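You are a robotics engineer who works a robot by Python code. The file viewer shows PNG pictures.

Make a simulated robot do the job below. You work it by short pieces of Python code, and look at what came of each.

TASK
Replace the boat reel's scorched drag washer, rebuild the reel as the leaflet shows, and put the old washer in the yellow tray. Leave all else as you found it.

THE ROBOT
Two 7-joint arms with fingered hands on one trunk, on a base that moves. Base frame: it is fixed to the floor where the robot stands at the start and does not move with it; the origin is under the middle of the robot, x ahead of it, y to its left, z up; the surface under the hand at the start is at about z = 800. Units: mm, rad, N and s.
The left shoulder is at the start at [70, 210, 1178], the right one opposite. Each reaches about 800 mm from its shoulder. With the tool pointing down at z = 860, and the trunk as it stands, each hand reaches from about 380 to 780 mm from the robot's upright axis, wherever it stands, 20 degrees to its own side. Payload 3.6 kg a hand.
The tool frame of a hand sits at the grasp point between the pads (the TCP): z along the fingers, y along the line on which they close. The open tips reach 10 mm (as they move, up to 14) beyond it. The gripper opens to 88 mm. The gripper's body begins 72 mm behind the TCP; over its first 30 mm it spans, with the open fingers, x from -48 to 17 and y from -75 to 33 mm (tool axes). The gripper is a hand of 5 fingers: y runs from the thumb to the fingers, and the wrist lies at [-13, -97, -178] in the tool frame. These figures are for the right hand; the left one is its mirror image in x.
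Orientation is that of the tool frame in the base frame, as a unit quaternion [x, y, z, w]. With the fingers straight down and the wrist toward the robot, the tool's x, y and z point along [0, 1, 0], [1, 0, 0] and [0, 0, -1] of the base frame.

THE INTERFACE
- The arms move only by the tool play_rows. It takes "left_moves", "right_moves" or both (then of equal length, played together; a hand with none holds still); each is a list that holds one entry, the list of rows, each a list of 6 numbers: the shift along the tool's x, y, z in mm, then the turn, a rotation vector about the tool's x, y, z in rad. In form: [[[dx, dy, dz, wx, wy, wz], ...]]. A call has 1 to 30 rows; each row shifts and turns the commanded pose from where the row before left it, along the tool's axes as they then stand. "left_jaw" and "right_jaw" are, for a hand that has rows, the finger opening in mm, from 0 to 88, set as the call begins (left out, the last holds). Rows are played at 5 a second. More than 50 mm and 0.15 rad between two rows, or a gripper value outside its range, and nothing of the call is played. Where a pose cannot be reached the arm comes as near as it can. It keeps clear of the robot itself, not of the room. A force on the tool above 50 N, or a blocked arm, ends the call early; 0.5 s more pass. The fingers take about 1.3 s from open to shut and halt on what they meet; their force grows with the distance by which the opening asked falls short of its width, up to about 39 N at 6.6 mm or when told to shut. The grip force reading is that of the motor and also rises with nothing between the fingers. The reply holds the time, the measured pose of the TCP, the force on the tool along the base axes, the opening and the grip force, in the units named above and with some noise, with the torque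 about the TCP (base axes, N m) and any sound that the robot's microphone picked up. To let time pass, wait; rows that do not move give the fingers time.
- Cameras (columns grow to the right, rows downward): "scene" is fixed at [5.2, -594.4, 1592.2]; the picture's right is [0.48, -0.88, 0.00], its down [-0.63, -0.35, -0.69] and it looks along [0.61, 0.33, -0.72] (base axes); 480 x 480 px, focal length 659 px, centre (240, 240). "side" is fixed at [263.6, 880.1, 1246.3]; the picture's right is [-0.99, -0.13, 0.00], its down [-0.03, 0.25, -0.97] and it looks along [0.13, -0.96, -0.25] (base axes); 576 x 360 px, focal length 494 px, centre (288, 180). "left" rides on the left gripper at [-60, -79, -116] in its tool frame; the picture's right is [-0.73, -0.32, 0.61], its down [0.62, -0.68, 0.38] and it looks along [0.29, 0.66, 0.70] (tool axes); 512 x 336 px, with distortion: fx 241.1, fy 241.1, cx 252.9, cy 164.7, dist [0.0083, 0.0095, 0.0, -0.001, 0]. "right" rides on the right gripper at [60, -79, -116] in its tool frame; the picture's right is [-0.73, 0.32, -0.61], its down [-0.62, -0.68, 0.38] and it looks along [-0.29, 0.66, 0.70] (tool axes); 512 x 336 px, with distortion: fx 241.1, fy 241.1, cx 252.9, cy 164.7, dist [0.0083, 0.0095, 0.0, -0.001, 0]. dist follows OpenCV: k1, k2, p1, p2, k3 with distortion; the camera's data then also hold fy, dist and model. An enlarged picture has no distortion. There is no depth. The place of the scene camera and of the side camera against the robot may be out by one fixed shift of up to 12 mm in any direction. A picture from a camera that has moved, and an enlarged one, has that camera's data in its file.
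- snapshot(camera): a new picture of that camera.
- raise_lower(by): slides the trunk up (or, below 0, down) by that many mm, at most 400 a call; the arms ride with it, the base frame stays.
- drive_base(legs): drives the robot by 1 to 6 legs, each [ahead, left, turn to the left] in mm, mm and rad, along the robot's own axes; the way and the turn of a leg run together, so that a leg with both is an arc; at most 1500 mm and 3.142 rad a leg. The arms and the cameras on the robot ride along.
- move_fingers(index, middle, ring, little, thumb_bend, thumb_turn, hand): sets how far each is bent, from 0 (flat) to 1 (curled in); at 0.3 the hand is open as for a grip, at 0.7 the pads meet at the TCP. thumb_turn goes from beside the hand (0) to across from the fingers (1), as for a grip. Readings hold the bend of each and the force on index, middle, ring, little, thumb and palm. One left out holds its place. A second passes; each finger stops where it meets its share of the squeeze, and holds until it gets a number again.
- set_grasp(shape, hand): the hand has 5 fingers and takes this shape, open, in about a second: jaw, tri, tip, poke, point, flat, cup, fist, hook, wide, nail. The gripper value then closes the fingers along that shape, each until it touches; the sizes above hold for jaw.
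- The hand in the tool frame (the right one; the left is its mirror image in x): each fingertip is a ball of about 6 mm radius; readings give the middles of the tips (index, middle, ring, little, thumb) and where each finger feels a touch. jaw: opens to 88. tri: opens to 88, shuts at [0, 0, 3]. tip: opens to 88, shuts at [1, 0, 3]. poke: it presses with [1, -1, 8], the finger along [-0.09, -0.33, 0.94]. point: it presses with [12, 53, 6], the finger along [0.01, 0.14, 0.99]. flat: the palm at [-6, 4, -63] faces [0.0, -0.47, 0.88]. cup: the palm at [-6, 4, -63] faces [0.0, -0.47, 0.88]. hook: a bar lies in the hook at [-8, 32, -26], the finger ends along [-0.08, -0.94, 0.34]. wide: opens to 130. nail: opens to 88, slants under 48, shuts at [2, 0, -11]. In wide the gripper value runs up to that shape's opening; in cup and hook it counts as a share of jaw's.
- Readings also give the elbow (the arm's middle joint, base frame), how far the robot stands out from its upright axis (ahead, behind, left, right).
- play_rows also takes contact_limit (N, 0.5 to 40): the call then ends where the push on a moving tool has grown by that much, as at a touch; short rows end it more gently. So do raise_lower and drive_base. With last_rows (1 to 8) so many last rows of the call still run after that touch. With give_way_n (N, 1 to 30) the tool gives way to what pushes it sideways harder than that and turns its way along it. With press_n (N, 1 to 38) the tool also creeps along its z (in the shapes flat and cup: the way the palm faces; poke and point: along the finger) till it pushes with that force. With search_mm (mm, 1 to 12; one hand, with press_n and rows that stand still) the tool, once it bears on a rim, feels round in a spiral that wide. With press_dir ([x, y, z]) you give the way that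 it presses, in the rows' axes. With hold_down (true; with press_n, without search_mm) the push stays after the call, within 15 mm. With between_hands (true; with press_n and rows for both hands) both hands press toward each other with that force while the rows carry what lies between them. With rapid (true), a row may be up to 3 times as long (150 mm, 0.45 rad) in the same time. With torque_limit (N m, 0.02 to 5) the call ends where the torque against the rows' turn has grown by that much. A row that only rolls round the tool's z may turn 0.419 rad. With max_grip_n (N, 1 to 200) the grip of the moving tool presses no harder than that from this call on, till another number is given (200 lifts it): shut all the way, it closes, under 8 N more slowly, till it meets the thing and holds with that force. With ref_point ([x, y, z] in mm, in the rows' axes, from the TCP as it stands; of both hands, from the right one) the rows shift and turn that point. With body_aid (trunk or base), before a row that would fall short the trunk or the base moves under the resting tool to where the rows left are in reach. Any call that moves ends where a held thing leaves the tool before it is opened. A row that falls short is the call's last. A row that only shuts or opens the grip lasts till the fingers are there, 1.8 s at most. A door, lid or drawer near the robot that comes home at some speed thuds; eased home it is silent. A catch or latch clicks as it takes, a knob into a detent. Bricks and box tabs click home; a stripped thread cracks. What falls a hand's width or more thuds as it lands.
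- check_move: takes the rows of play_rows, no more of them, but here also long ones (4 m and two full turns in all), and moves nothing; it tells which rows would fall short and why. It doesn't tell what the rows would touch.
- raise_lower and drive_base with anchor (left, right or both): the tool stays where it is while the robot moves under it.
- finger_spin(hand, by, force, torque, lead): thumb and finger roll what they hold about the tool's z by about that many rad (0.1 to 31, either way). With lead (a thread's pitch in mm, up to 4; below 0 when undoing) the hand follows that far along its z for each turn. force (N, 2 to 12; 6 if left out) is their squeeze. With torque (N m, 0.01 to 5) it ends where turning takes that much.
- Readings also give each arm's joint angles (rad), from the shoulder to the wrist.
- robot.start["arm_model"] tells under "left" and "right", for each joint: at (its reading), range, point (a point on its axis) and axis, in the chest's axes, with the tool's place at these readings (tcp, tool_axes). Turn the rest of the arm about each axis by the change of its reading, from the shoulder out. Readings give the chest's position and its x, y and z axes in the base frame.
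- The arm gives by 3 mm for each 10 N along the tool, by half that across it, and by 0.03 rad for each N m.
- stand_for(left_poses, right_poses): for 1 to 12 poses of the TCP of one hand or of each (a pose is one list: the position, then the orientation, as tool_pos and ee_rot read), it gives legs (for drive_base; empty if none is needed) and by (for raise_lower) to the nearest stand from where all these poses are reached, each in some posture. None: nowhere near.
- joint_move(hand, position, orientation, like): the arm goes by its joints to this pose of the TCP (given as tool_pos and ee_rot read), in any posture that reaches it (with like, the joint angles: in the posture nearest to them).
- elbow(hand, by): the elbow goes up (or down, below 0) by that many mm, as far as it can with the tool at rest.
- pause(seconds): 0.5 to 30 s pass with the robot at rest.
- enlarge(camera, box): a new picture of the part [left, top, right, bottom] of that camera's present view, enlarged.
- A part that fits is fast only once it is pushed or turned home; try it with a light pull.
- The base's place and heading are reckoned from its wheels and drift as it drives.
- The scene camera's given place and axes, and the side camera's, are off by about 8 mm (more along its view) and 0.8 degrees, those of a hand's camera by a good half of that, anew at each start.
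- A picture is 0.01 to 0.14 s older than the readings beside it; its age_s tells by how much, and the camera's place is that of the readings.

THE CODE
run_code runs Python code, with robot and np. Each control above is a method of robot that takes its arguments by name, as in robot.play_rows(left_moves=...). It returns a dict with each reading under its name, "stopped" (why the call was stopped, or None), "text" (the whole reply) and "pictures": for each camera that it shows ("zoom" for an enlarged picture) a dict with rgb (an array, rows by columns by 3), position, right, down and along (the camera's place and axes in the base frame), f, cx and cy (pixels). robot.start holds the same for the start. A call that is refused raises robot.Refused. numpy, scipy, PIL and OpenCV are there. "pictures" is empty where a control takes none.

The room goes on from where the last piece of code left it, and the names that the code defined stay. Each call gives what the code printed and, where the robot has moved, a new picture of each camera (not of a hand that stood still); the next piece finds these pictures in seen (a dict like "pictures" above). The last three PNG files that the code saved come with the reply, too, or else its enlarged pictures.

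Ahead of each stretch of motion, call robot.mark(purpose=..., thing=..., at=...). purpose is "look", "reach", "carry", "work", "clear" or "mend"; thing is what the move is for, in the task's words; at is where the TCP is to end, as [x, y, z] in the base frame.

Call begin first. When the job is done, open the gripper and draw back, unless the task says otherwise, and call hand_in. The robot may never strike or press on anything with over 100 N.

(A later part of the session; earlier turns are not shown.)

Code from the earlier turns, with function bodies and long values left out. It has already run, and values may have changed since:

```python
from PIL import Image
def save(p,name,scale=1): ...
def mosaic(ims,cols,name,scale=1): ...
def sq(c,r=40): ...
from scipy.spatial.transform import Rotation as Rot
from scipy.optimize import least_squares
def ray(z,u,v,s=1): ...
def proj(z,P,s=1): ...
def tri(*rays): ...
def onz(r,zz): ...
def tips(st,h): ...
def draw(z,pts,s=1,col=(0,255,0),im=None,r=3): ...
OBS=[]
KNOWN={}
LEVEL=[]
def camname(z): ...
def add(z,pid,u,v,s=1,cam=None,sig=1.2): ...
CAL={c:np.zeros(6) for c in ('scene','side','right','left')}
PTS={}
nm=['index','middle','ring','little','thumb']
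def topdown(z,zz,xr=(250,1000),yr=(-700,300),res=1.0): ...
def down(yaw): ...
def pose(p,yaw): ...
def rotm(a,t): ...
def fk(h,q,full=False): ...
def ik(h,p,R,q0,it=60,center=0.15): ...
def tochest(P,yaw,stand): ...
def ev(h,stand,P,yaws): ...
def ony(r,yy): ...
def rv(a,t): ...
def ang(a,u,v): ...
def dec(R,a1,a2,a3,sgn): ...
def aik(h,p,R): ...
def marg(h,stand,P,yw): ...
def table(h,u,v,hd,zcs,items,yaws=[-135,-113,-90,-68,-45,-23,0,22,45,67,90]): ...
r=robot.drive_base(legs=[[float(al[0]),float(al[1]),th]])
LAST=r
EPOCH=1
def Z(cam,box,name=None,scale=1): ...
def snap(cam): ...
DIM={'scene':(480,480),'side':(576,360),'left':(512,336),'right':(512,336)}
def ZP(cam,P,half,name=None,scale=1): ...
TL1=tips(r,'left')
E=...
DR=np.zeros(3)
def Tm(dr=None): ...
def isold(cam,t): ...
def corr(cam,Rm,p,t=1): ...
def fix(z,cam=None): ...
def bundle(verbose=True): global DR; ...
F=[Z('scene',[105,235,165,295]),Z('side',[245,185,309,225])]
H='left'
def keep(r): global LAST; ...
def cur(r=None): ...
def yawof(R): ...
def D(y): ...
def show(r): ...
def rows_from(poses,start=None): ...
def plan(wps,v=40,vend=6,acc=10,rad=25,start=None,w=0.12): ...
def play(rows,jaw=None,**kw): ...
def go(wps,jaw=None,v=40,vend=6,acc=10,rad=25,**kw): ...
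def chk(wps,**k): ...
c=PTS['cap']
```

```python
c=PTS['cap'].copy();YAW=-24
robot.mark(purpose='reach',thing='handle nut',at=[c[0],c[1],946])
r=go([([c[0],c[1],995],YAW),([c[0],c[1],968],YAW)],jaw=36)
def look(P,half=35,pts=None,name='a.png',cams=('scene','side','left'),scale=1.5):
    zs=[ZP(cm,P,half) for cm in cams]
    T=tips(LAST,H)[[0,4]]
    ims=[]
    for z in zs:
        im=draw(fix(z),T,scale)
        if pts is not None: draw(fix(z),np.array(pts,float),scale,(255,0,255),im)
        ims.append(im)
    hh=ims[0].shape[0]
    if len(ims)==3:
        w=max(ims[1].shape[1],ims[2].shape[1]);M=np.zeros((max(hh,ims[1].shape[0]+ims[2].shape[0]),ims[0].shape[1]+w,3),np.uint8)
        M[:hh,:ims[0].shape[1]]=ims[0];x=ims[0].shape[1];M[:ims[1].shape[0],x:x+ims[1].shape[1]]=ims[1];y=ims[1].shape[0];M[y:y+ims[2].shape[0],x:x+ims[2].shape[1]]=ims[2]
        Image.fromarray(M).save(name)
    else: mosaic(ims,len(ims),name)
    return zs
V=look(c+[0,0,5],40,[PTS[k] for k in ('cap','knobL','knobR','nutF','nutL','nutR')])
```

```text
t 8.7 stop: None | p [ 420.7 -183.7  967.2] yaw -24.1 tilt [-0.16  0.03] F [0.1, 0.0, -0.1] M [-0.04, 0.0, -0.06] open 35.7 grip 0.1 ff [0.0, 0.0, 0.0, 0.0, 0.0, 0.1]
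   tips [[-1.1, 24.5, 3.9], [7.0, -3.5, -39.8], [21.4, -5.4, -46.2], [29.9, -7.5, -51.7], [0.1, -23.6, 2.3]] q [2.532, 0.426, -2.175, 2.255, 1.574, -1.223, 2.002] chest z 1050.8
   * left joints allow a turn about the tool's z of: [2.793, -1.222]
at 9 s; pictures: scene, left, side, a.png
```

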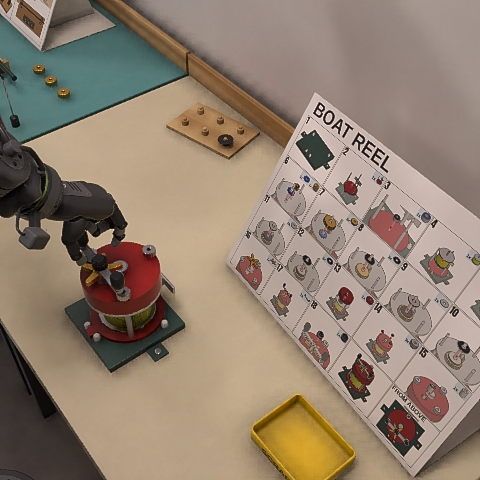

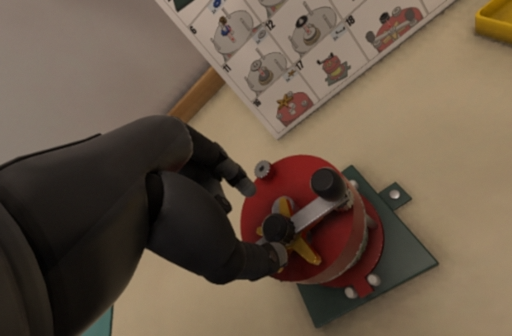

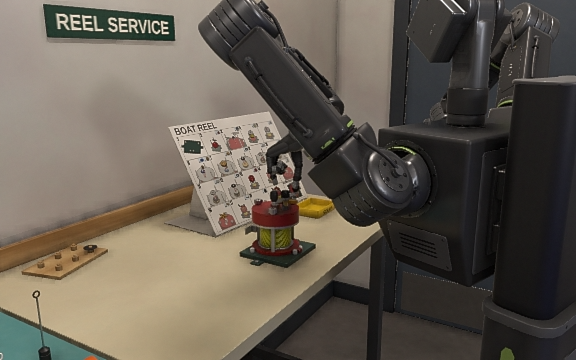

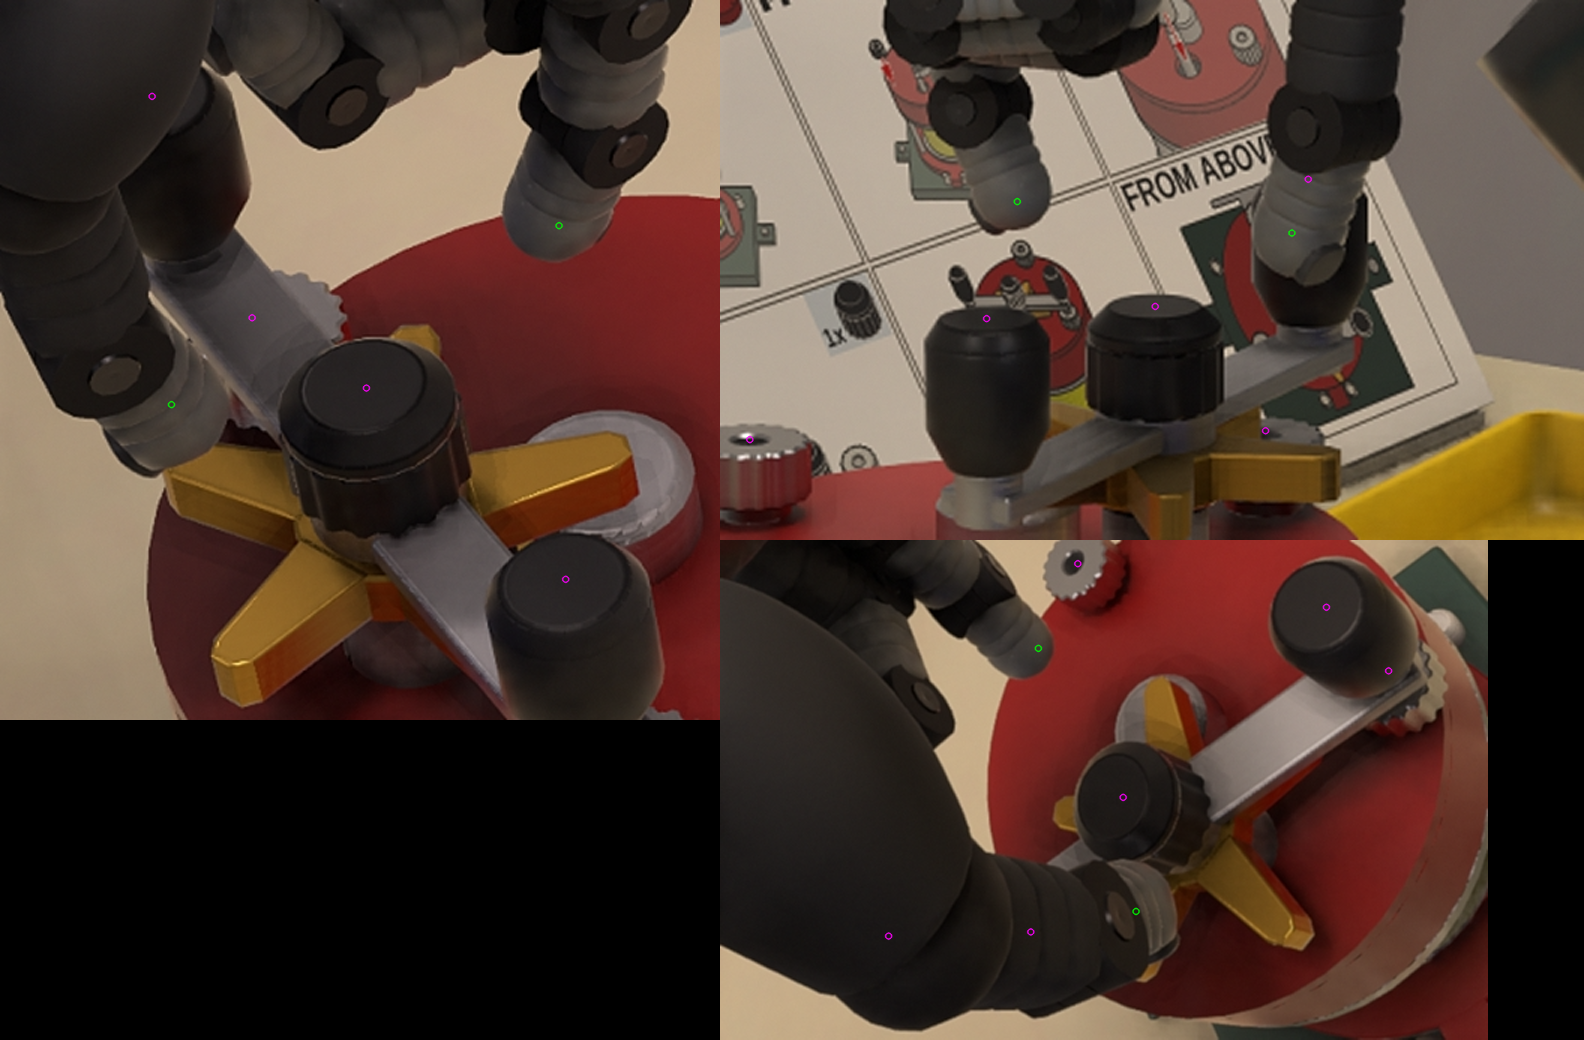

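```python
NT=[1]
def addtips(z,which,u,v,s=1.5,sig=5):
    k=nm.index(which);pid='t%.1f%s'%(LAST['time_s'],which);KNOWN[pid]=(tips(LAST,H)[k],0.8);add(z,pid,u,v,s,sig=sig)
add(V[2],'cap',393,257,1.5,sig=2);add(V[2],'knobR',597,64,1.5,sig=2);add(V[2],'nutF',352,23,1.5,sig=2)
addtips(V[0],'index',556,212);addtips(V[0],'thumb',172,403);addtips(V[1],'index',292,193);addtips(V[1],'thumb',575,238);addtips(V[2],'index',306,110)
W=[ZP('left',PTS['bNR'],25),ZP('left',PTS['scrR'],35),ZP('left',PTS['lfbl'],35),ZP('left',PTS['pinNR'],25)]
mosaic([draw(fix(e),np.array([PTS[k] for k in ('bNR','bFR','scrR','lfbl','pinNR','pinNL')]),1.5,r=1) for e in W],2,'a.png')
```

```text
at 9 s; pictures: a.png
```

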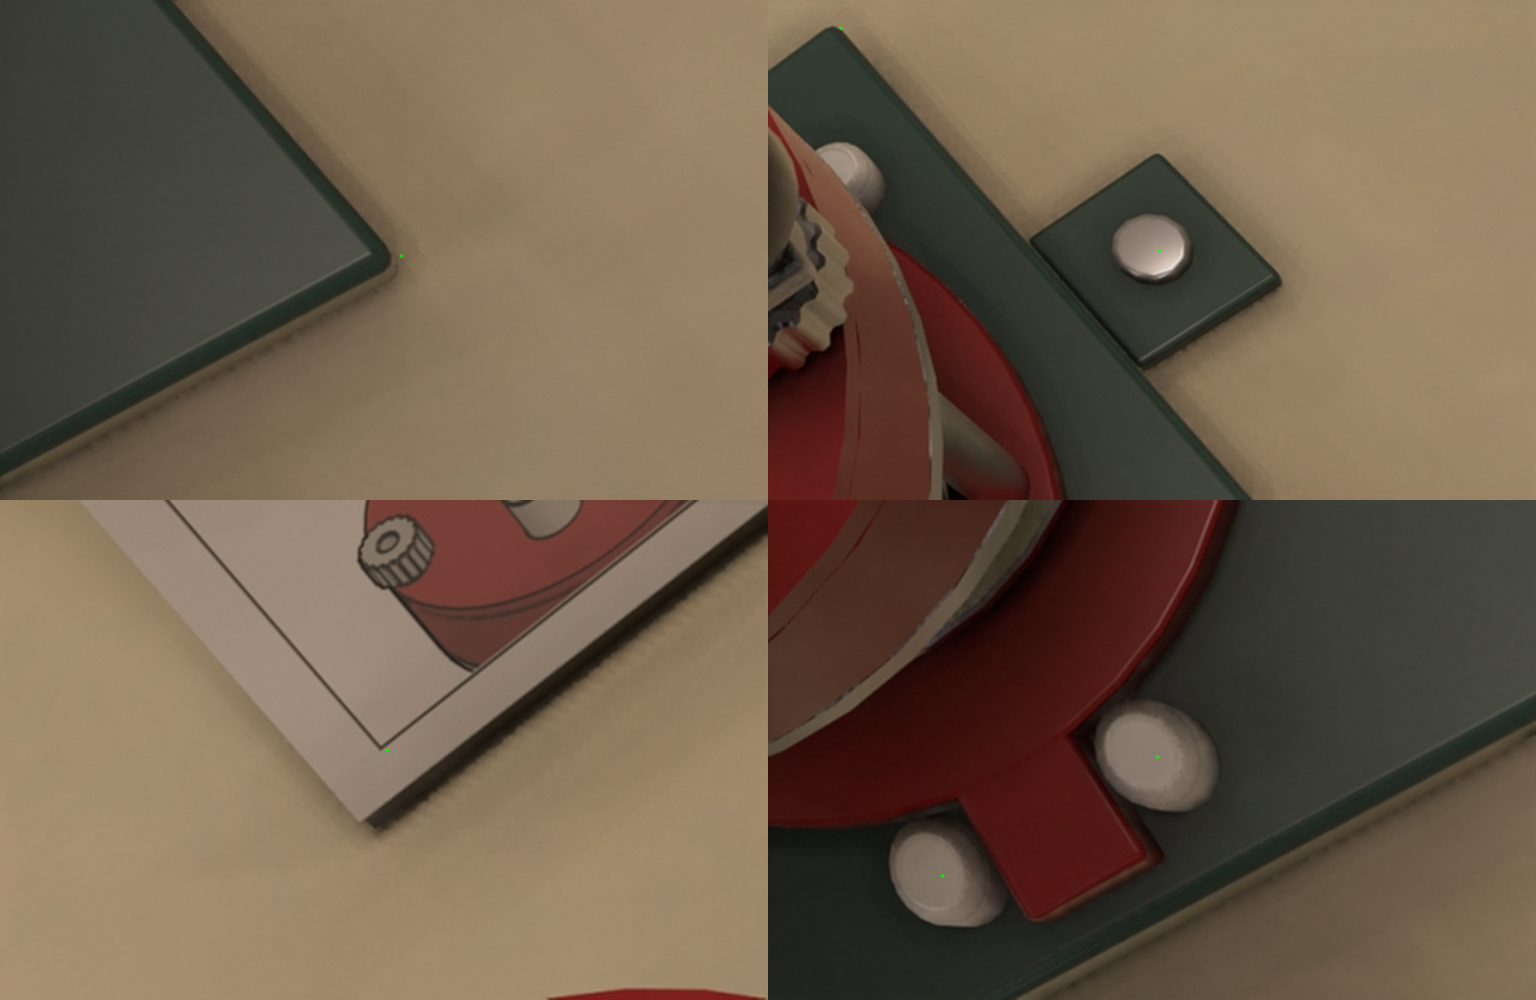

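```python
add(W[0],'bNR',385,257,1.5,sig=3);add(W[1],'scrR',1149-768,247,1.5,sig=2);add(W[1],'bFR',833-768,30,1.5,sig=3);add(W[2],'lfbl',381,247,1.5);add(W[3],'pinNR',1139-768,249,1.5,sig=3);add(W[3],'pinNL',926-768,369,1.5,sig=3)
bundle(['cap','nut','knob','t8','peg0'])
c=PTS['cap'].copy()
r=go([([c[0],c[1],946.5],YAW)],jaw=30,v=12,vend=3)
V=look(c+[0,0,-5],25,[c])
```

```text
drift [-1.77 -2.6 ] -1.1983296179328942
scene [ 8.4  -4.49 11.38] [-0.65  0.34 -0.39] sd [2.15 1.19 1.51] [0.08 0.14 0.1 ]
side [-9.99  4.56 16.64] [ 0.38 -0.25  0.25] sd [2.02 1.75 2.02] [0.08 0.11 0.09]
right [ 0.34  1.47 -6.45] [-0.03 -0.16  0.38] sd [0.9  0.75 0.7 ] [0.13 0.16 0.1 ]
left [-0.66 -1.23  2.23] [ 0.63 -0.26 -0.04] sd [0.62 0.57 0.59] [0.12 0.12 0.09]
cap [ 420.93 -181.96  951.1 ] sd [0.49 0.49 0.52] sc0.1 si0.0 le0.4
knobL [ 439.81 -139.85  960.31] sd [0.54 0.54 0.5 ] sc0.0 si0.1
knobR [ 402.42 -223.6   960.39] sd [0.45 0.47 0.5 ] sc0.1 si0.1 le0.2
nutF [ 487.37 -211.45  920.18] sd [0.51 0.51 0.49] si0.1 ri0.2 sc0.1 si0.2 le0.1
nutL [ 443.83 -143.09  920.25] sd [0.6  1.39 0.56] si0.0
nutR [ 409.08 -223.66  920.32] sd [0.53 0.54 0.55] si0.8 sc0.1
peg0 [ 857.92 -127.87  823.1 ] sd [1.32 1.27 0.84] sc0.2 le0.2 si0.4 le0.9
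t8.7index [ 443.39 -194.15  964.21] sd [0.57 0.56 0.61] sc0.5 si0.6 le0.6
t8.7thumb [ 399.55 -173.83  964.79] sd [0.55 0.58 0.59] sc0.4 si0.7
t 9.8 stop: None | p [ 420.6 -180.2  947.4] yaw -24.1 tilt [-0.16  0.03] F [-0.2, 0.2, 0.2] M [-0.02, -0.02, 0.01] open 29.0 grip 0.0 ff [0.0, 0.1, 0.0, 0.0, 0.1, 0.0]
   tips [[-0.1, 20.0, 2.7], [7.0, -3.5, -39.8], [21.4, -5.4, -46.2], [31.4, -6.7, -50.9], [-0.3, -22.2, 3.5]] q [2.515, 0.408, -2.217, 2.29, 1.517, -1.189, 2.066] chest z 1050.6
   * left joints allow a turn about the tool's z of: [2.967, -1.396]
at 10 s; pictures: scene, left, side, a.png
```

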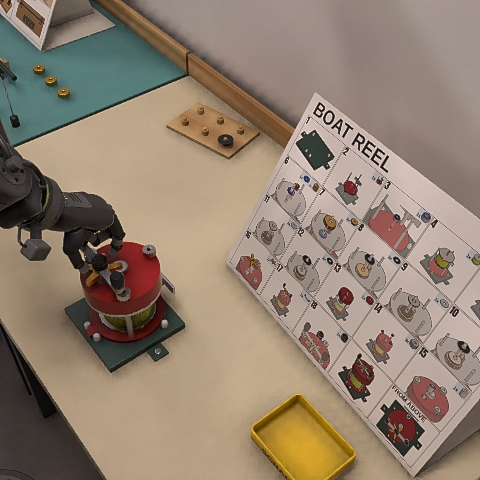

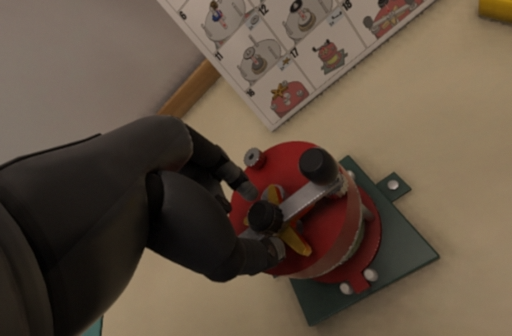

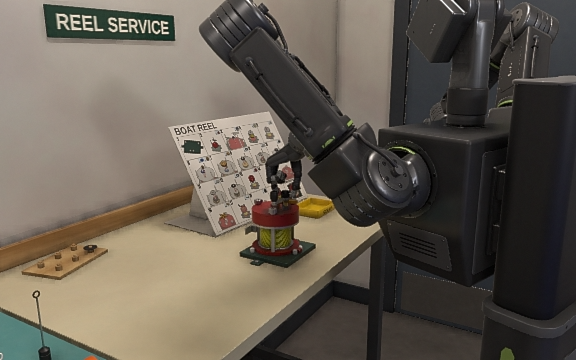

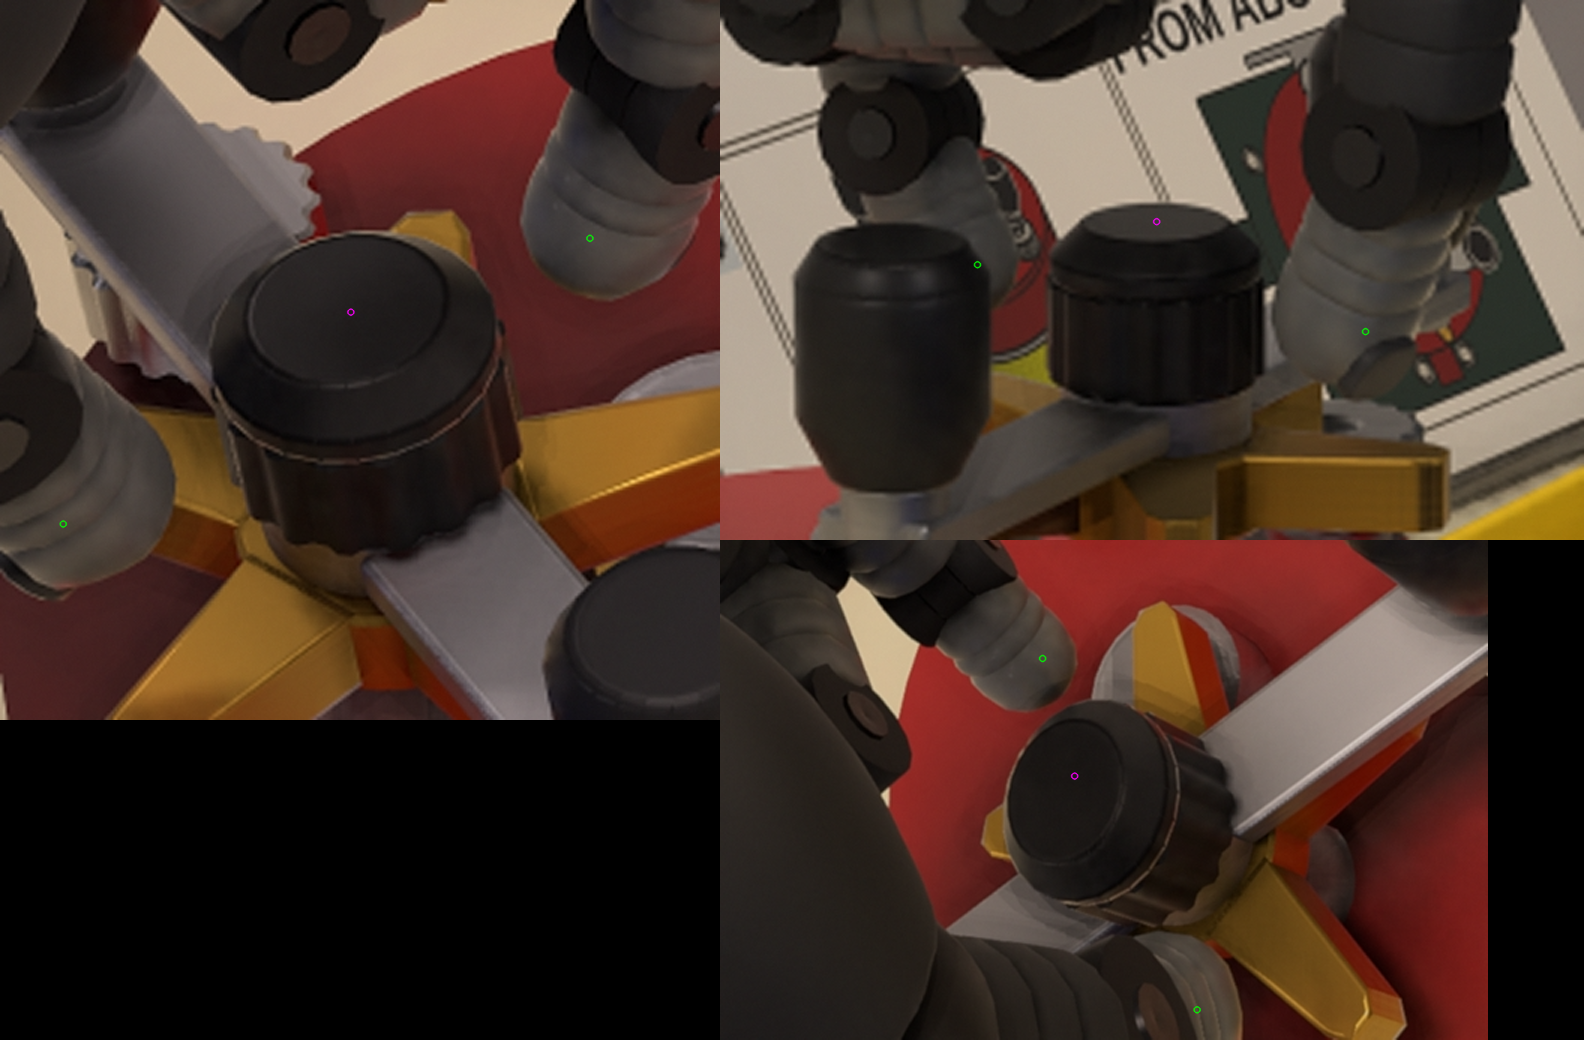

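```python
for i in range(4):
    r=robot.snapshot(camera='left');print(r.get('time_s'),r.get('left_tool_pos'),r.get('left_ee_rot'),r.get('left_fingertips'),r['pictures']['left']['position'])
print(r['text'])
def fkbase(r):
    p,R=fk(H,np.array(r[H+'_joint angles']));A=np.array(r['chest axes']).T
    return np.array(r['chest position'])+A@p,Rot.from_matrix(A@R)
print(fkbase(LAST)[0]);print(LAST['text'])
```

```text
None None None None [ 324.4 -202.2 1066.3]
None None None None [ 324.4 -202.2 1066.3]
None None None None [ 324.4 -202.2 1066.3]
None None None None [ 324.4 -202.2 1066.3]
taken
[ 419.59 -177.16  949.16]
time_s: 9.8
left_tool_pos: [420.6, -180.2, 947.4]
left_ee_rot: [0.839, 0.544, -0.001, -0.001]
left_contact_force: [-0.2, 0.2, 0.2]
left_moment: [-0.02, -0.02, 0.01]
left_opening: 29.0
left_grip_force: 0.0
left_shape: tip
left_bend: [0.56, 0.93, 0.95, 0.96, 0.57, 1.0]
left_finger forces: [0.0, 0.1, 0.0, 0.0, 0.1, 0.0]
left_fingertips: [[-0.1, 20.0, 2.7], [7.0, -3.5, -39.8], [21.4, -5.4, -46.2], [31.4, -6.7, -50.9], [-0.3, -22.2, 3.5]]
left_joint angles: [2.515, 0.408, -2.217, 2.29, 1.517, -1.189, 2.066]
left_elbow: [454.1, 96.4, 1276.9]
right_tool_pos: [111.0, -535.2, 898.9]
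right_ee_rot: [0.919, 0.395, 0.0, 0.0]
right_contact_force: [-0.1, -0.3, -1.1]
right_moment: [0.02, 0.01, 0.0]
right_opening: 87.4
right_grip_force: 0.0
right_shape: jaw
right_bend: [0.3, 0.3, 0.3, 0.3, 0.3, 0.97]
right_finger forces: [0.0, 0.0, 0.0, 0.0, 0.1, 0.0]
right_fingertips: [[4.9, 48.9, 1.8], [-9.4, 49.5, 2.8], [-23.8, 50.1, 0.0], [-35.9, 48.2, -15.6], [-0.5, -50.4, 1.2]]
right_joint angles: [-0.188, 2.569, -0.407, 2.175, 1.504, -0.04, 0.951]
right_elbow: [-107.8, -331.0, 1294.9]
left joints allow a turn about the tool's z of: [2.967, -1.396]
trunk travel left (down, up): [-586.0, 354.0]
robot x, y, heading: [53.8, 44.2, -0.758]
stands out: [505.0, 267.0, 381.0, 462.0]
chest position: [55.1, 43.7, 1050.6]
chest axes: [[0.7261, -0.6876, -0.0022], [0.6876, 0.7261, 0.0008], [0.001, -0.0021, 1.0]]
at 10 s; pictures: none, as the robot has not moved
```

```python
EST=dict(p=np.array([421.0,-180.7,947.4]),R=cur()[1],var=0.15)
def meas(r=None):
    r=r or LAST;return np.array(r[H+'_tool_pos'],float),Rot.from_quat(r[H+'_ee_rot'])
def cur(r=None):
    if r is not None: return meas(r)
    return EST['p'].copy(),EST['R']
def upd(r,rows=None,q=0.05):
    global LAST
    LAST=r;m,Rm=meas(r)
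    if rows is None: EST.update(p=m,R=Rm,var=0.33);return
    p,R=EST['p'].copy(),EST['R'];L=0
    for w in rows:
        p=p+R.apply(w[:3]);R=R*Rot.from_rotvec(w[3:]);L+=np.linalg.norm(w[:3])
    var=EST['var']+q+min(L,300)*0.001
    if np.linalg.norm(m-p)>3: print('   (off the plan by',m-p,')');EST.update(p=m,R=Rm,var=0.33);return
    k=var/(var+0.33);EST.update(p=p+k*(m-p),R=R*Rot.from_rotvec(0.5*(R.inv()*Rm).as_rotvec()),var=var*(1-k))
def play(rows,jaw=None,**kw):
    a={H+'_moves':[[[float(x) for x in w] for w in rows]]}
    if jaw is not None: a[H+'_jaw']=float(jaw)
    r=robot.play_rows(**a,**kw)
    free=r['stopped'] is None and not any(k in kw for k in('press_n','give_way_n'))
    upd(r,rows if free else None);show(r);print('   est',EST['p']);return r
def tips(r,h):
    p,R=(cur() if (r is LAST and h==H) else (np.array(r[h+'_tool_pos']),Rot.from_quat(r[h+'_ee_rot'])))
    return p+R.apply(np.array(r[h+'_fingertips']))
def _tag(z,cam):
    z['cam']=cam;z['t']=EPOCH
    if cam==H: z['position']=np.array(z['position'])+EST['p']-meas()[0]
    return z
def Z(cam,box,name=None,scale=1):
    z=_tag(robot.enlarge(camera=cam,box=[int(round(b)) for b in box])['pictures']['zoom'],cam)
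    if name: save(z,name,scale)
    return z
def snap(cam): return _tag(robot.snapshot(camera=cam)['pictures'][cam],cam)
def spin(**k):
    r=robot.finger_spin(hand=H,**k);upd(r);show(r);print([l for l in r['text'].split('\n') if 'roll' in l or 'spin' in l]);return r
SH=np.array([420.9,-181.7])
robot.mark(purpose='work',thing='handle nut',at=[420.9,-181.7,950])
r=play(rows_from([([SH[0]+0.3,SH[1],946.3],D(YAW))]),jaw=22)
r=spin(by=-6.3,lead=-1.0,force=8)
print(r['text'])
V=look(c+[0,0,-5],25,[c])
```

```text
t 10.9 stop: None | p [ 421.1 -180.6  946.4] yaw -23.7 tilt [ 0.41 -0.  ] F [-2.6, 0.5, 0.2] M [0.03, 0.01, 0.0] open 20.0 grip 4.7 ff [5.1, 0.1, 0.1, 0.0, 7.2, 0.0]
   tips [[-1.3, 13.0, 1.5], [7.5, -3.3, -45.1], [20.9, -5.7, -49.9], [30.4, -5.8, -55.8], [0.0, -14.5, 1.8]] q [2.51, 0.398, -2.218, 2.288, 1.51, -1.194, 2.08] chest z 1050.6
   * left_touch: [[-0.9, 9.0, 2.2], -, -, -, [-0.3, -11.4, 2.2]]
   * left joints allow a turn about the tool's z of: [2.967, -1.396]
   est [ 421.16 -181.28  946.34]
t 44.2 stop: None | p [ 417.5 -179.5  946.5] yaw -23.1 tilt [ 0.41 -0.  ] F [0.9, 1.0, 0.2] M [-0.04, 0.05, -0.01] open 26.2 grip 0.0 ff [0.1, 0.0, 0.0, 0.0, 0.0, 0.0]
   tips [[-0.5, 18.3, 2.1], [7.1, -3.0, -38.6], [21.5, -6.5, -47.3], [29.8, -7.0, -51.6], [0.4, -19.1, 3.4]] q [2.452, 0.433, -2.147, 2.286, 1.499, -1.278, 2.082] chest z 1049.7
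   * left_mean force: [0.38, -0.11, 0.09]
   * right_mean force: [0.05, -0.06, -0.4]
   * fingers rolled: -6.301
   * strokes: 3
['fingers rolled: -6.301']
time_s: 44.2
left_tool_pos: [417.5, -179.5, 946.5]
left_ee_rot: [0.834, 0.551, 0.003, 0.002]
left_contact_force: [0.9, 1.0, 0.2]
left_mean force: [0.38, -0.11, 0.09]
left_moment: [-0.04, 0.05, -0.01]
left_opening: 26.2
left_grip_force: 0.0
left_shape: tip
left_bend: [0.58, 0.93, 0.95, 0.97, 0.59, 1.0]
left_finger forces: [0.1, 0.0, 0.0, 0.0, 0.0, 0.0]
left_fingertips: [[-0.5, 18.3, 2.1], [7.1, -3.0, -38.6], [21.5, -6.5, -47.3], [29.8, -7.0, -51.6], [0.4, -19.1, 3.4]]
left_joint angles: [2.452, 0.433, -2.147, 2.286, 1.499, -1.278, 2.082]
left_elbow: [465.1, 94.0, 1263.7]
right_tool_pos: [110.8, -535.4, 899.1]
right_ee_rot: [0.919, 0.395, 0.0, 0.0]
right_contact_force: [0.4, 0.1, 0.2]
right_mean force: [0.05, -0.06, -0.4]
right_moment: [0.05, -0.02, -0.04]
right_opening: 87.4
right_grip_force: 0.1
right_shape: jaw
right_bend: [0.3, 0.3, 0.3, 0.3, 0.3, 0.97]
right_finger forces: [0.0, 0.0, 0.0, 0.0, 0.0, 0.0]
right_fingertips: [[4.9, 48.9, 1.8], [-9.4, 49.5, 2.8], [-23.8, 50.1, 0.0], [-35.9, 48.2, -15.6], [-0.5, -50.4, 1.2]]
right_joint angles: [-0.18, 2.56, -0.403, 2.173, 1.588, -0.052, 0.862]
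right_elbow: [-112.9, -335.2, 1293.0]
trunk travel left (down, up): [-585.0, 355.0]
robot x, y, heading: [53.8, 44.2, -0.758]
stands out: [505.0, 267.0, 386.0, 464.0]
chest position: [55.0, 43.9, 1049.7]
chest axes: [[0.7261, -0.6876, -0.0021], [0.6876, 0.7261, 0.0008], [0.0009, -0.002, 1.0]]
fingers rolled: -6.301
strokes: 3
at 44 s; pictures: scene, side, a.png
```

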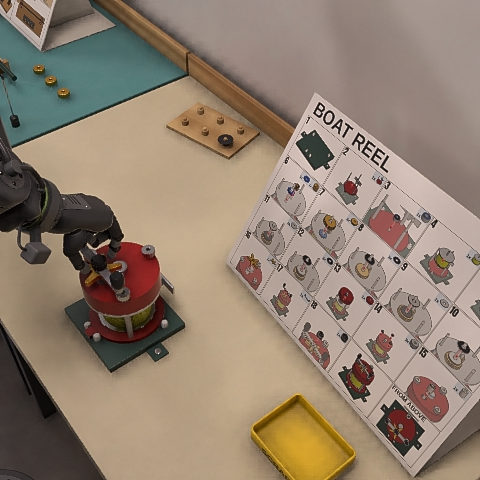

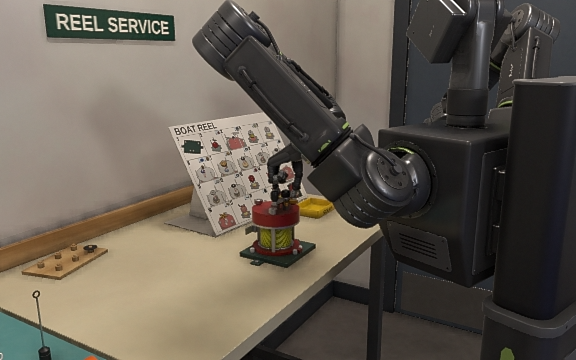

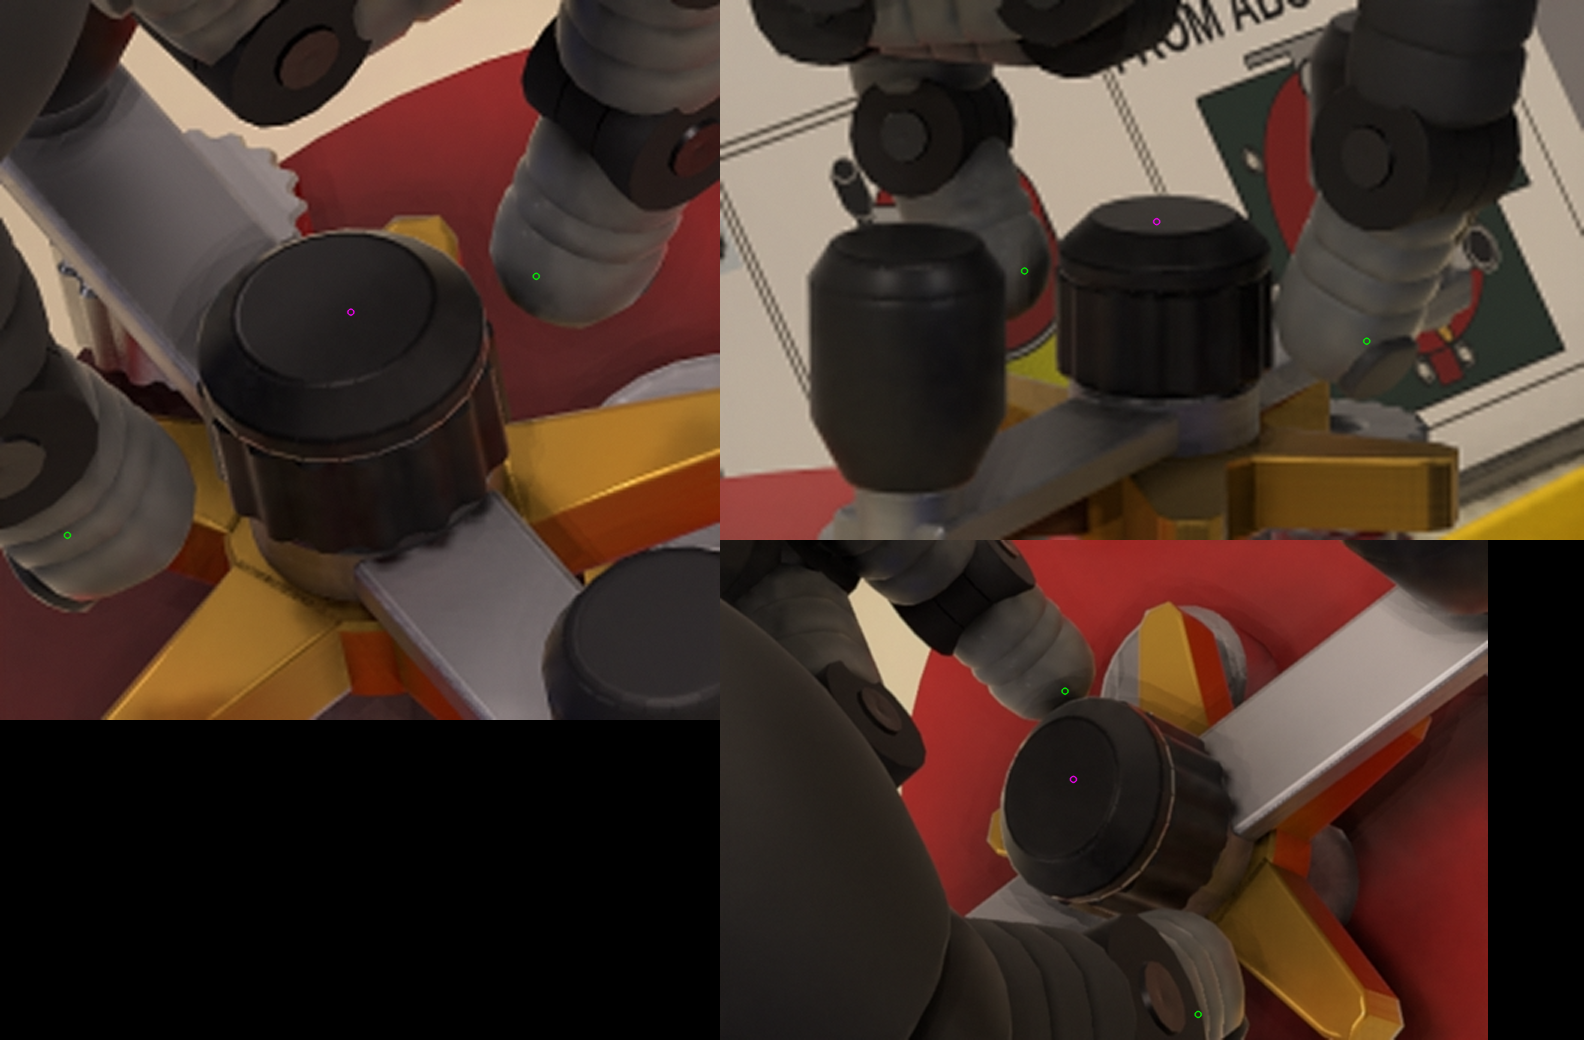

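```python
def intool(P):
    p,R=cur();return R.inv().apply(np.array(P)-p)
cs=tri(ray(fix(V[0]),335,309,1.5),ray(fix(V[1]),1164-720,214,1.5));print(cs)
ch=onz(ray(fix(V[2]),343,247,1.5),cs[0][2]);print(ch,intool(ch))
print('hand by cam',EST['p']+cs[0]-ch)
```

```text
(array([ 420.1 , -181.41,  951.98]), [0.06, 0.06])
[ 420.69 -180.91  951.98] [-0.03  3.52 -5.46]
hand by cam [ 416.91 -180.01  946.5 ]
at 44 s; pictures: none, as the robot has not moved
```

```python
r=play(rows_from([([419.3,-180.9,947.0],D(YAW))]),jaw=22)
r=spin(by=-19,lead=-0.9,force=6)
V=look([420,-181.4,950],25,[[420.1,-181.4,952]])
```

```text
t 45.0 stop: None | p [ 420.1 -181.3  948.6] yaw -23.8 tilt [0.1  0.06] F [-0.3, 0.5, 1.1] M [0.0, 0.03, 0.0] open 19.2 grip 0.1 ff [1.5, 0.1, 0.1, 0.0, 2.9, 0.0]
   tips [[-0.9, 12.7, 3.1], [7.1, -2.7, -41.1], [20.7, -5.5, -47.9], [31.1, -7.0, -52.2], [0.4, -16.5, 1.8]] q [2.461, 0.433, -2.164, 2.283, 1.496, -1.251, 2.065] chest z 1049.5
   * left_touch: [[-0.7, 8.2, 3.4], -, -, -, [-0.2, -11.9, 2.6]]
   * left joints allow a turn about the tool's z of: [2.967, -1.396]
   est [ 419.73 -181.11  947.86]
t 119.6 stop: None | p [ 418.1 -179.5  952.1] yaw 35.7 tilt [-0.05  0.41] F [0.1, 0.4, -0.5] M [-0.02, -0.01, 0.0] open 24.2 grip 0.0 ff [0.0, 0.0, 0.0, 0.0, 0.0, 0.0]
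   tips [[-0.4, 19.0, 3.8], [7.7, -4.0, -41.0], [21.0, -6.1, -45.9], [30.7, -7.6, -51.9], [0.2, -19.8, 2.9]] q [2.574, 0.012, -2.367, 1.909, 2.208, -1.415, 2.594] chest z 1048.8
   * left_mean force: [0.07, 0.2, 0.17]
   * right_mean force: [0.16, -0.07, 0.05]
   * fingers rolled: -16.755
   * strokes: 6
['fingers rolled: -16.755']
at 120 s; pictures: scene, left, side, a.png
```

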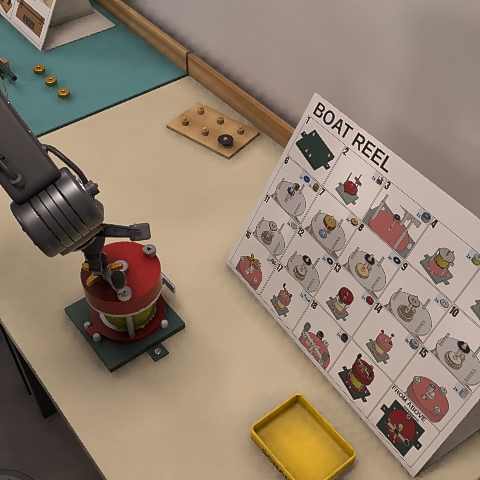

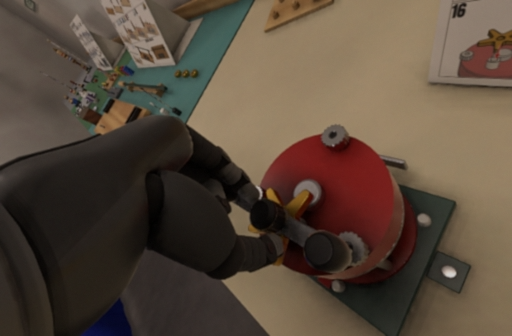

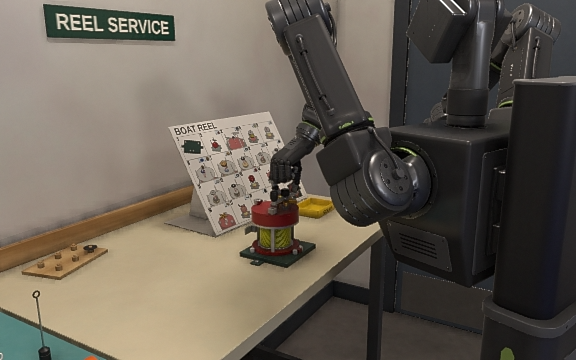

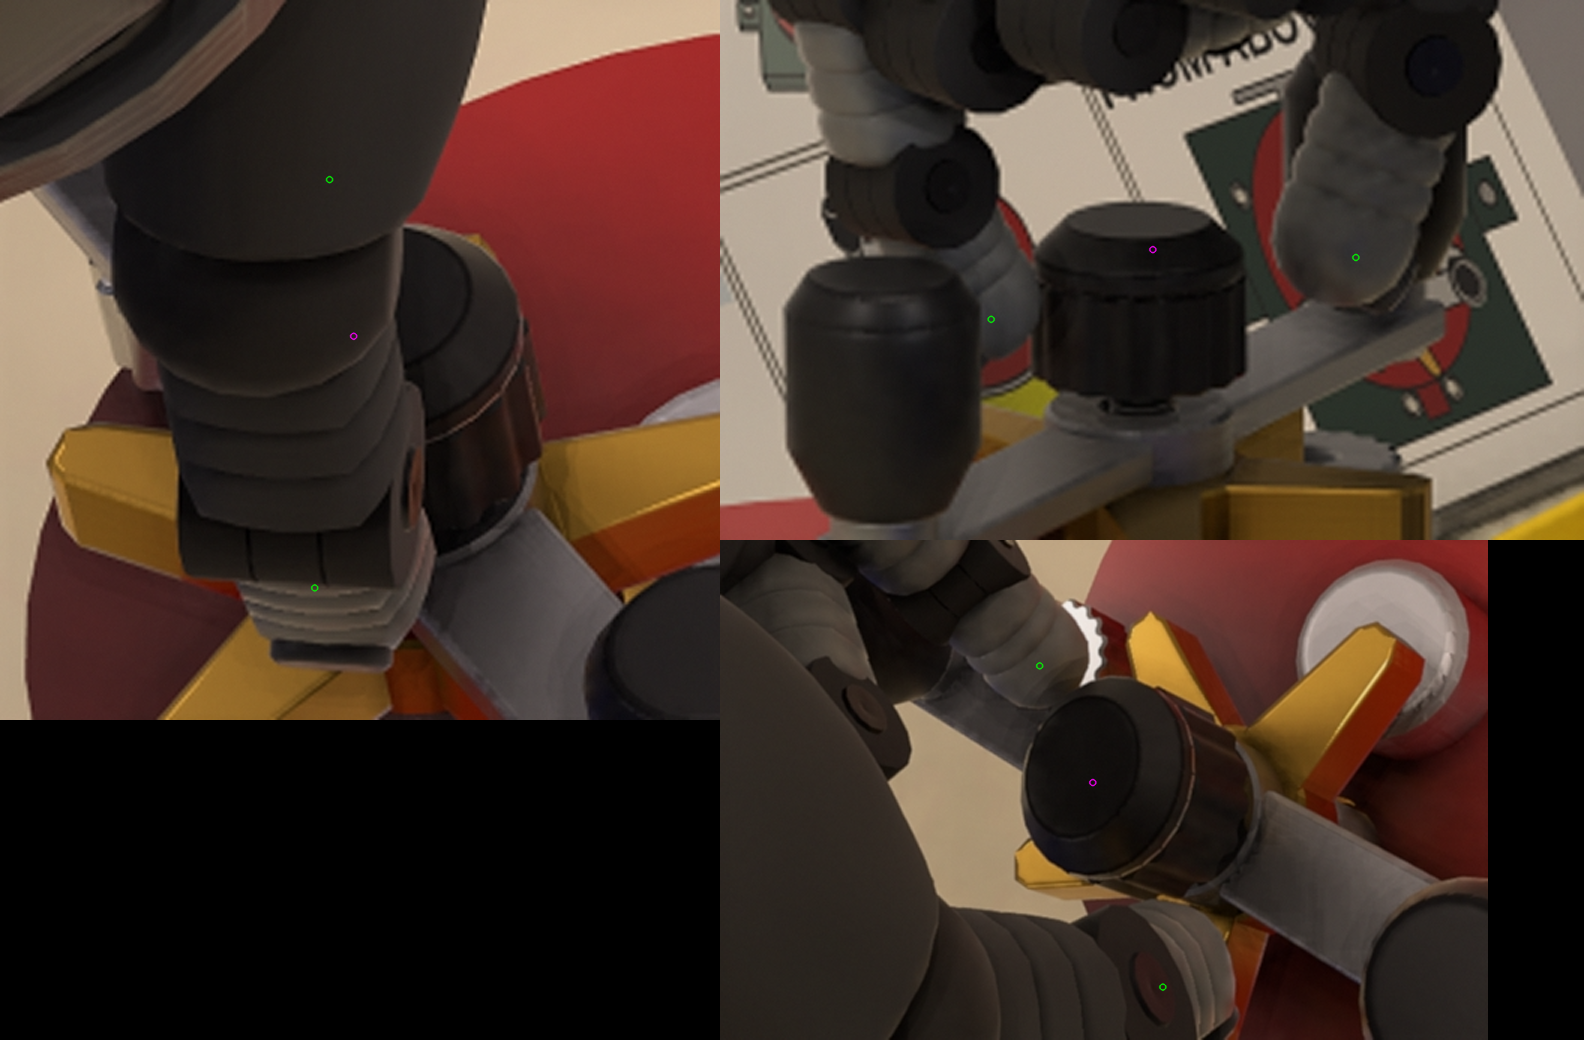

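```python
print(LAST['text'][-300:])
cs=onz(ray(fix(V[2]),1081-720,772-540,1.5),954.9);print(cs,intool(cs))
r=spin(by=-19,lead=-1.0,force=6)
print(r['text'][-300:])
V=look([420.8,-181.6,952],25,[[420.8,-181.6,955]])
```

```text
1292.0]
trunk travel left (down, up): [-585.0, 355.0]
robot x, y, heading: [53.8, 44.2, -0.758]
stands out: [505.0, 267.0, 275.0, 465.0]
chest position: [55.6, 44.8, 1048.8]
chest axes: [[0.7261, -0.6876, -0.0021], [0.6876, 0.7261, 0.0013], [0.0007, -0.0024, 1.0]]
fingers rolled: -16.755
strokes: 6
[ 420.37 -182.15  954.9 ] [-3.46  0.31 -2.82]
t 137.5 stop: it has come off its thread and is still held | p [ 421.4 -185.3  958.5] yaw 36.4 tilt [0.47 0.92] F [3.0, -3.1, 0.3] M [0.01, -0.05, -0.05] open 9.4 grip 5.9 ff [4.7, 0.0, 0.0, 0.1, 0.0, 0.1]
   tips [[-2.1, 6.0, 1.5], [7.2, -2.0, -48.9], [21.2, -2.5, -54.8], [30.9, -4.6, -58.8], [-2.0, -3.7, 0.2]] q [2.587, -0.017, -2.384, 1.873, 2.236, -1.422, 2.566] chest z 1050.0
   * left_touch: [[1.1, 5.0, 6.1], -, -, -, -]
   * fingers rolled: -3.142
   * strokes: 2
   * stopped: it has come off its thread and is still held
['fingers rolled: -3.142']
]
robot x, y, heading: [53.8, 44.2, -0.758]
stands out: [506.0, 267.0, 274.0, 464.0]
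chest position: [56.0, 43.2, 1050.0]
chest axes: [[0.7261, -0.6876, -0.0031], [0.6876, 0.7261, 0.0011], [0.0015, -0.0029, 1.0]]
fingers rolled: -3.142
strokes: 2
stopped: it has come off its thread and is still held
at 138 s; pictures: scene, left, side, a.png
```

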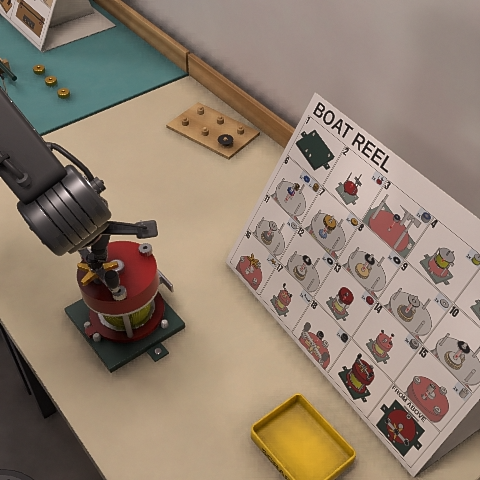

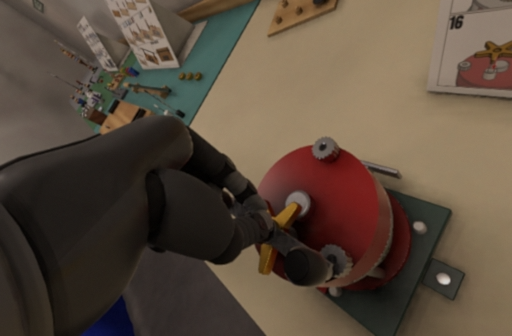

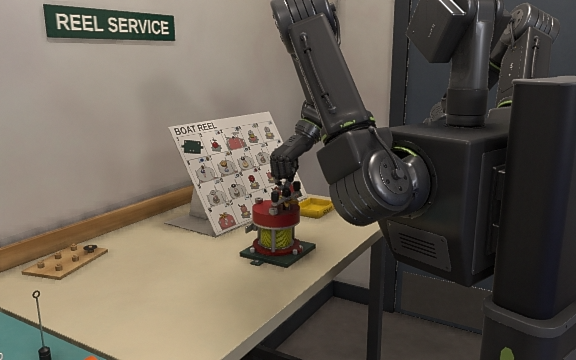

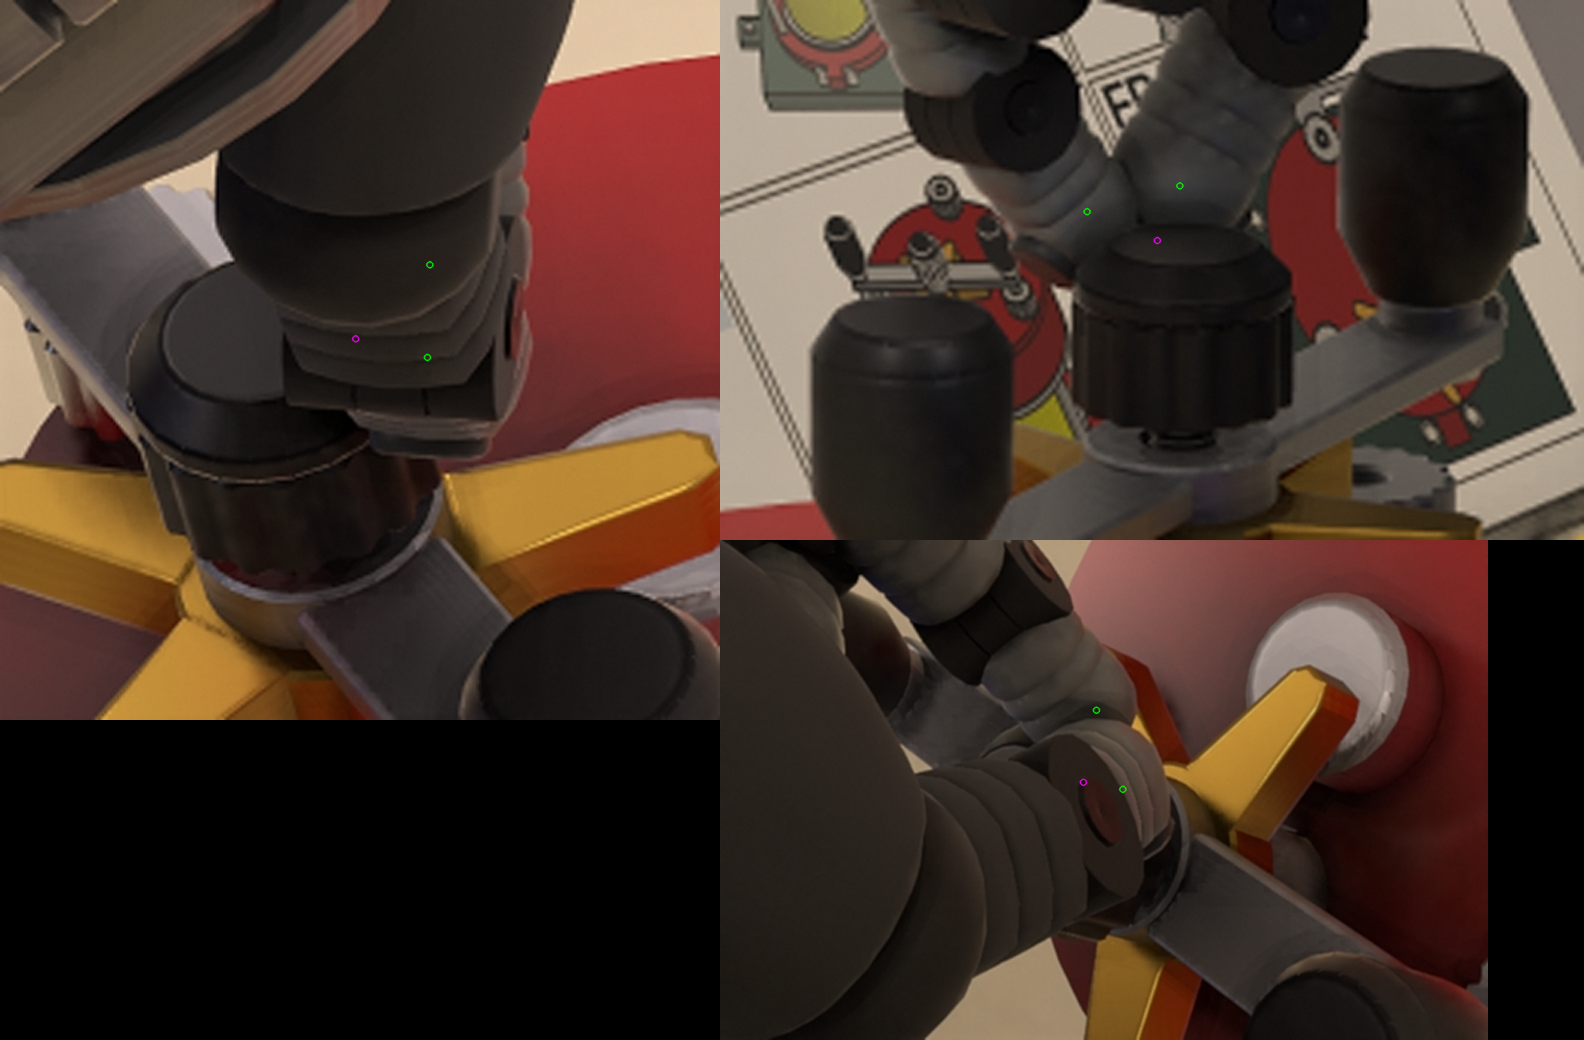

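```python
robot.mark(purpose='mend',thing='handle nut',at=[421,-182,968])
p,R=cur()
r=play(rows_from([(p+[0.8,-0.8,1],R),(p+[1.6,-1.6,2.5],R),(p+[2,-2,4.5],R),(p+[2,-2,7],R),(p+[2,-2,9],R)]))
V=look([420.8,-181.6,945],45,[[420.8,-181.6,955],PTS['knobL'],PTS['knobR'],PTS['nutF'],PTS['nutL']])
z=Z('side',[225,185,325,275]);Image.fromarray(draw(fix(z),np.array([PTS[k] for k in('nutF','nutL','pinNL','pinNR','knobL','knobR')]),2)).save('b.png')
```

```text
t 138.9 stop: stopped in row 5 (left hand): the held thing left the tool; the commanded pose is now the measured one | p [ 421.2 -186.6  962.3] yaw 36.5 tilt [0.41 1.07] F [0.1, 0.3, 2.9] M [0.01, 0.03, 0.02] open 1.5 grip 7.9 ff [0.0, 0.0, 0.0, 0.0, 0.1, 0.0]
   tips [[-1.4, 0.8, 2.2], [7.9, -2.7, -42.4], [20.6, -6.0, -48.4], [31.1, -7.0, -53.1], [0.9, -6.3, 1.9]] q [2.599, -0.028, -2.396, 1.857, 2.255, -1.424, 2.541] chest z 1050.0
   * left joints allow a turn about the tool's z of: [3.84, -0.175]
   * stopped in row 5 (left hand): the held thing left the tool; the commanded pose is now the measured one
   est [ 421.2 -186.6  962.3]
at 139 s; pictures: scene, left, side, a.png, b.png
```

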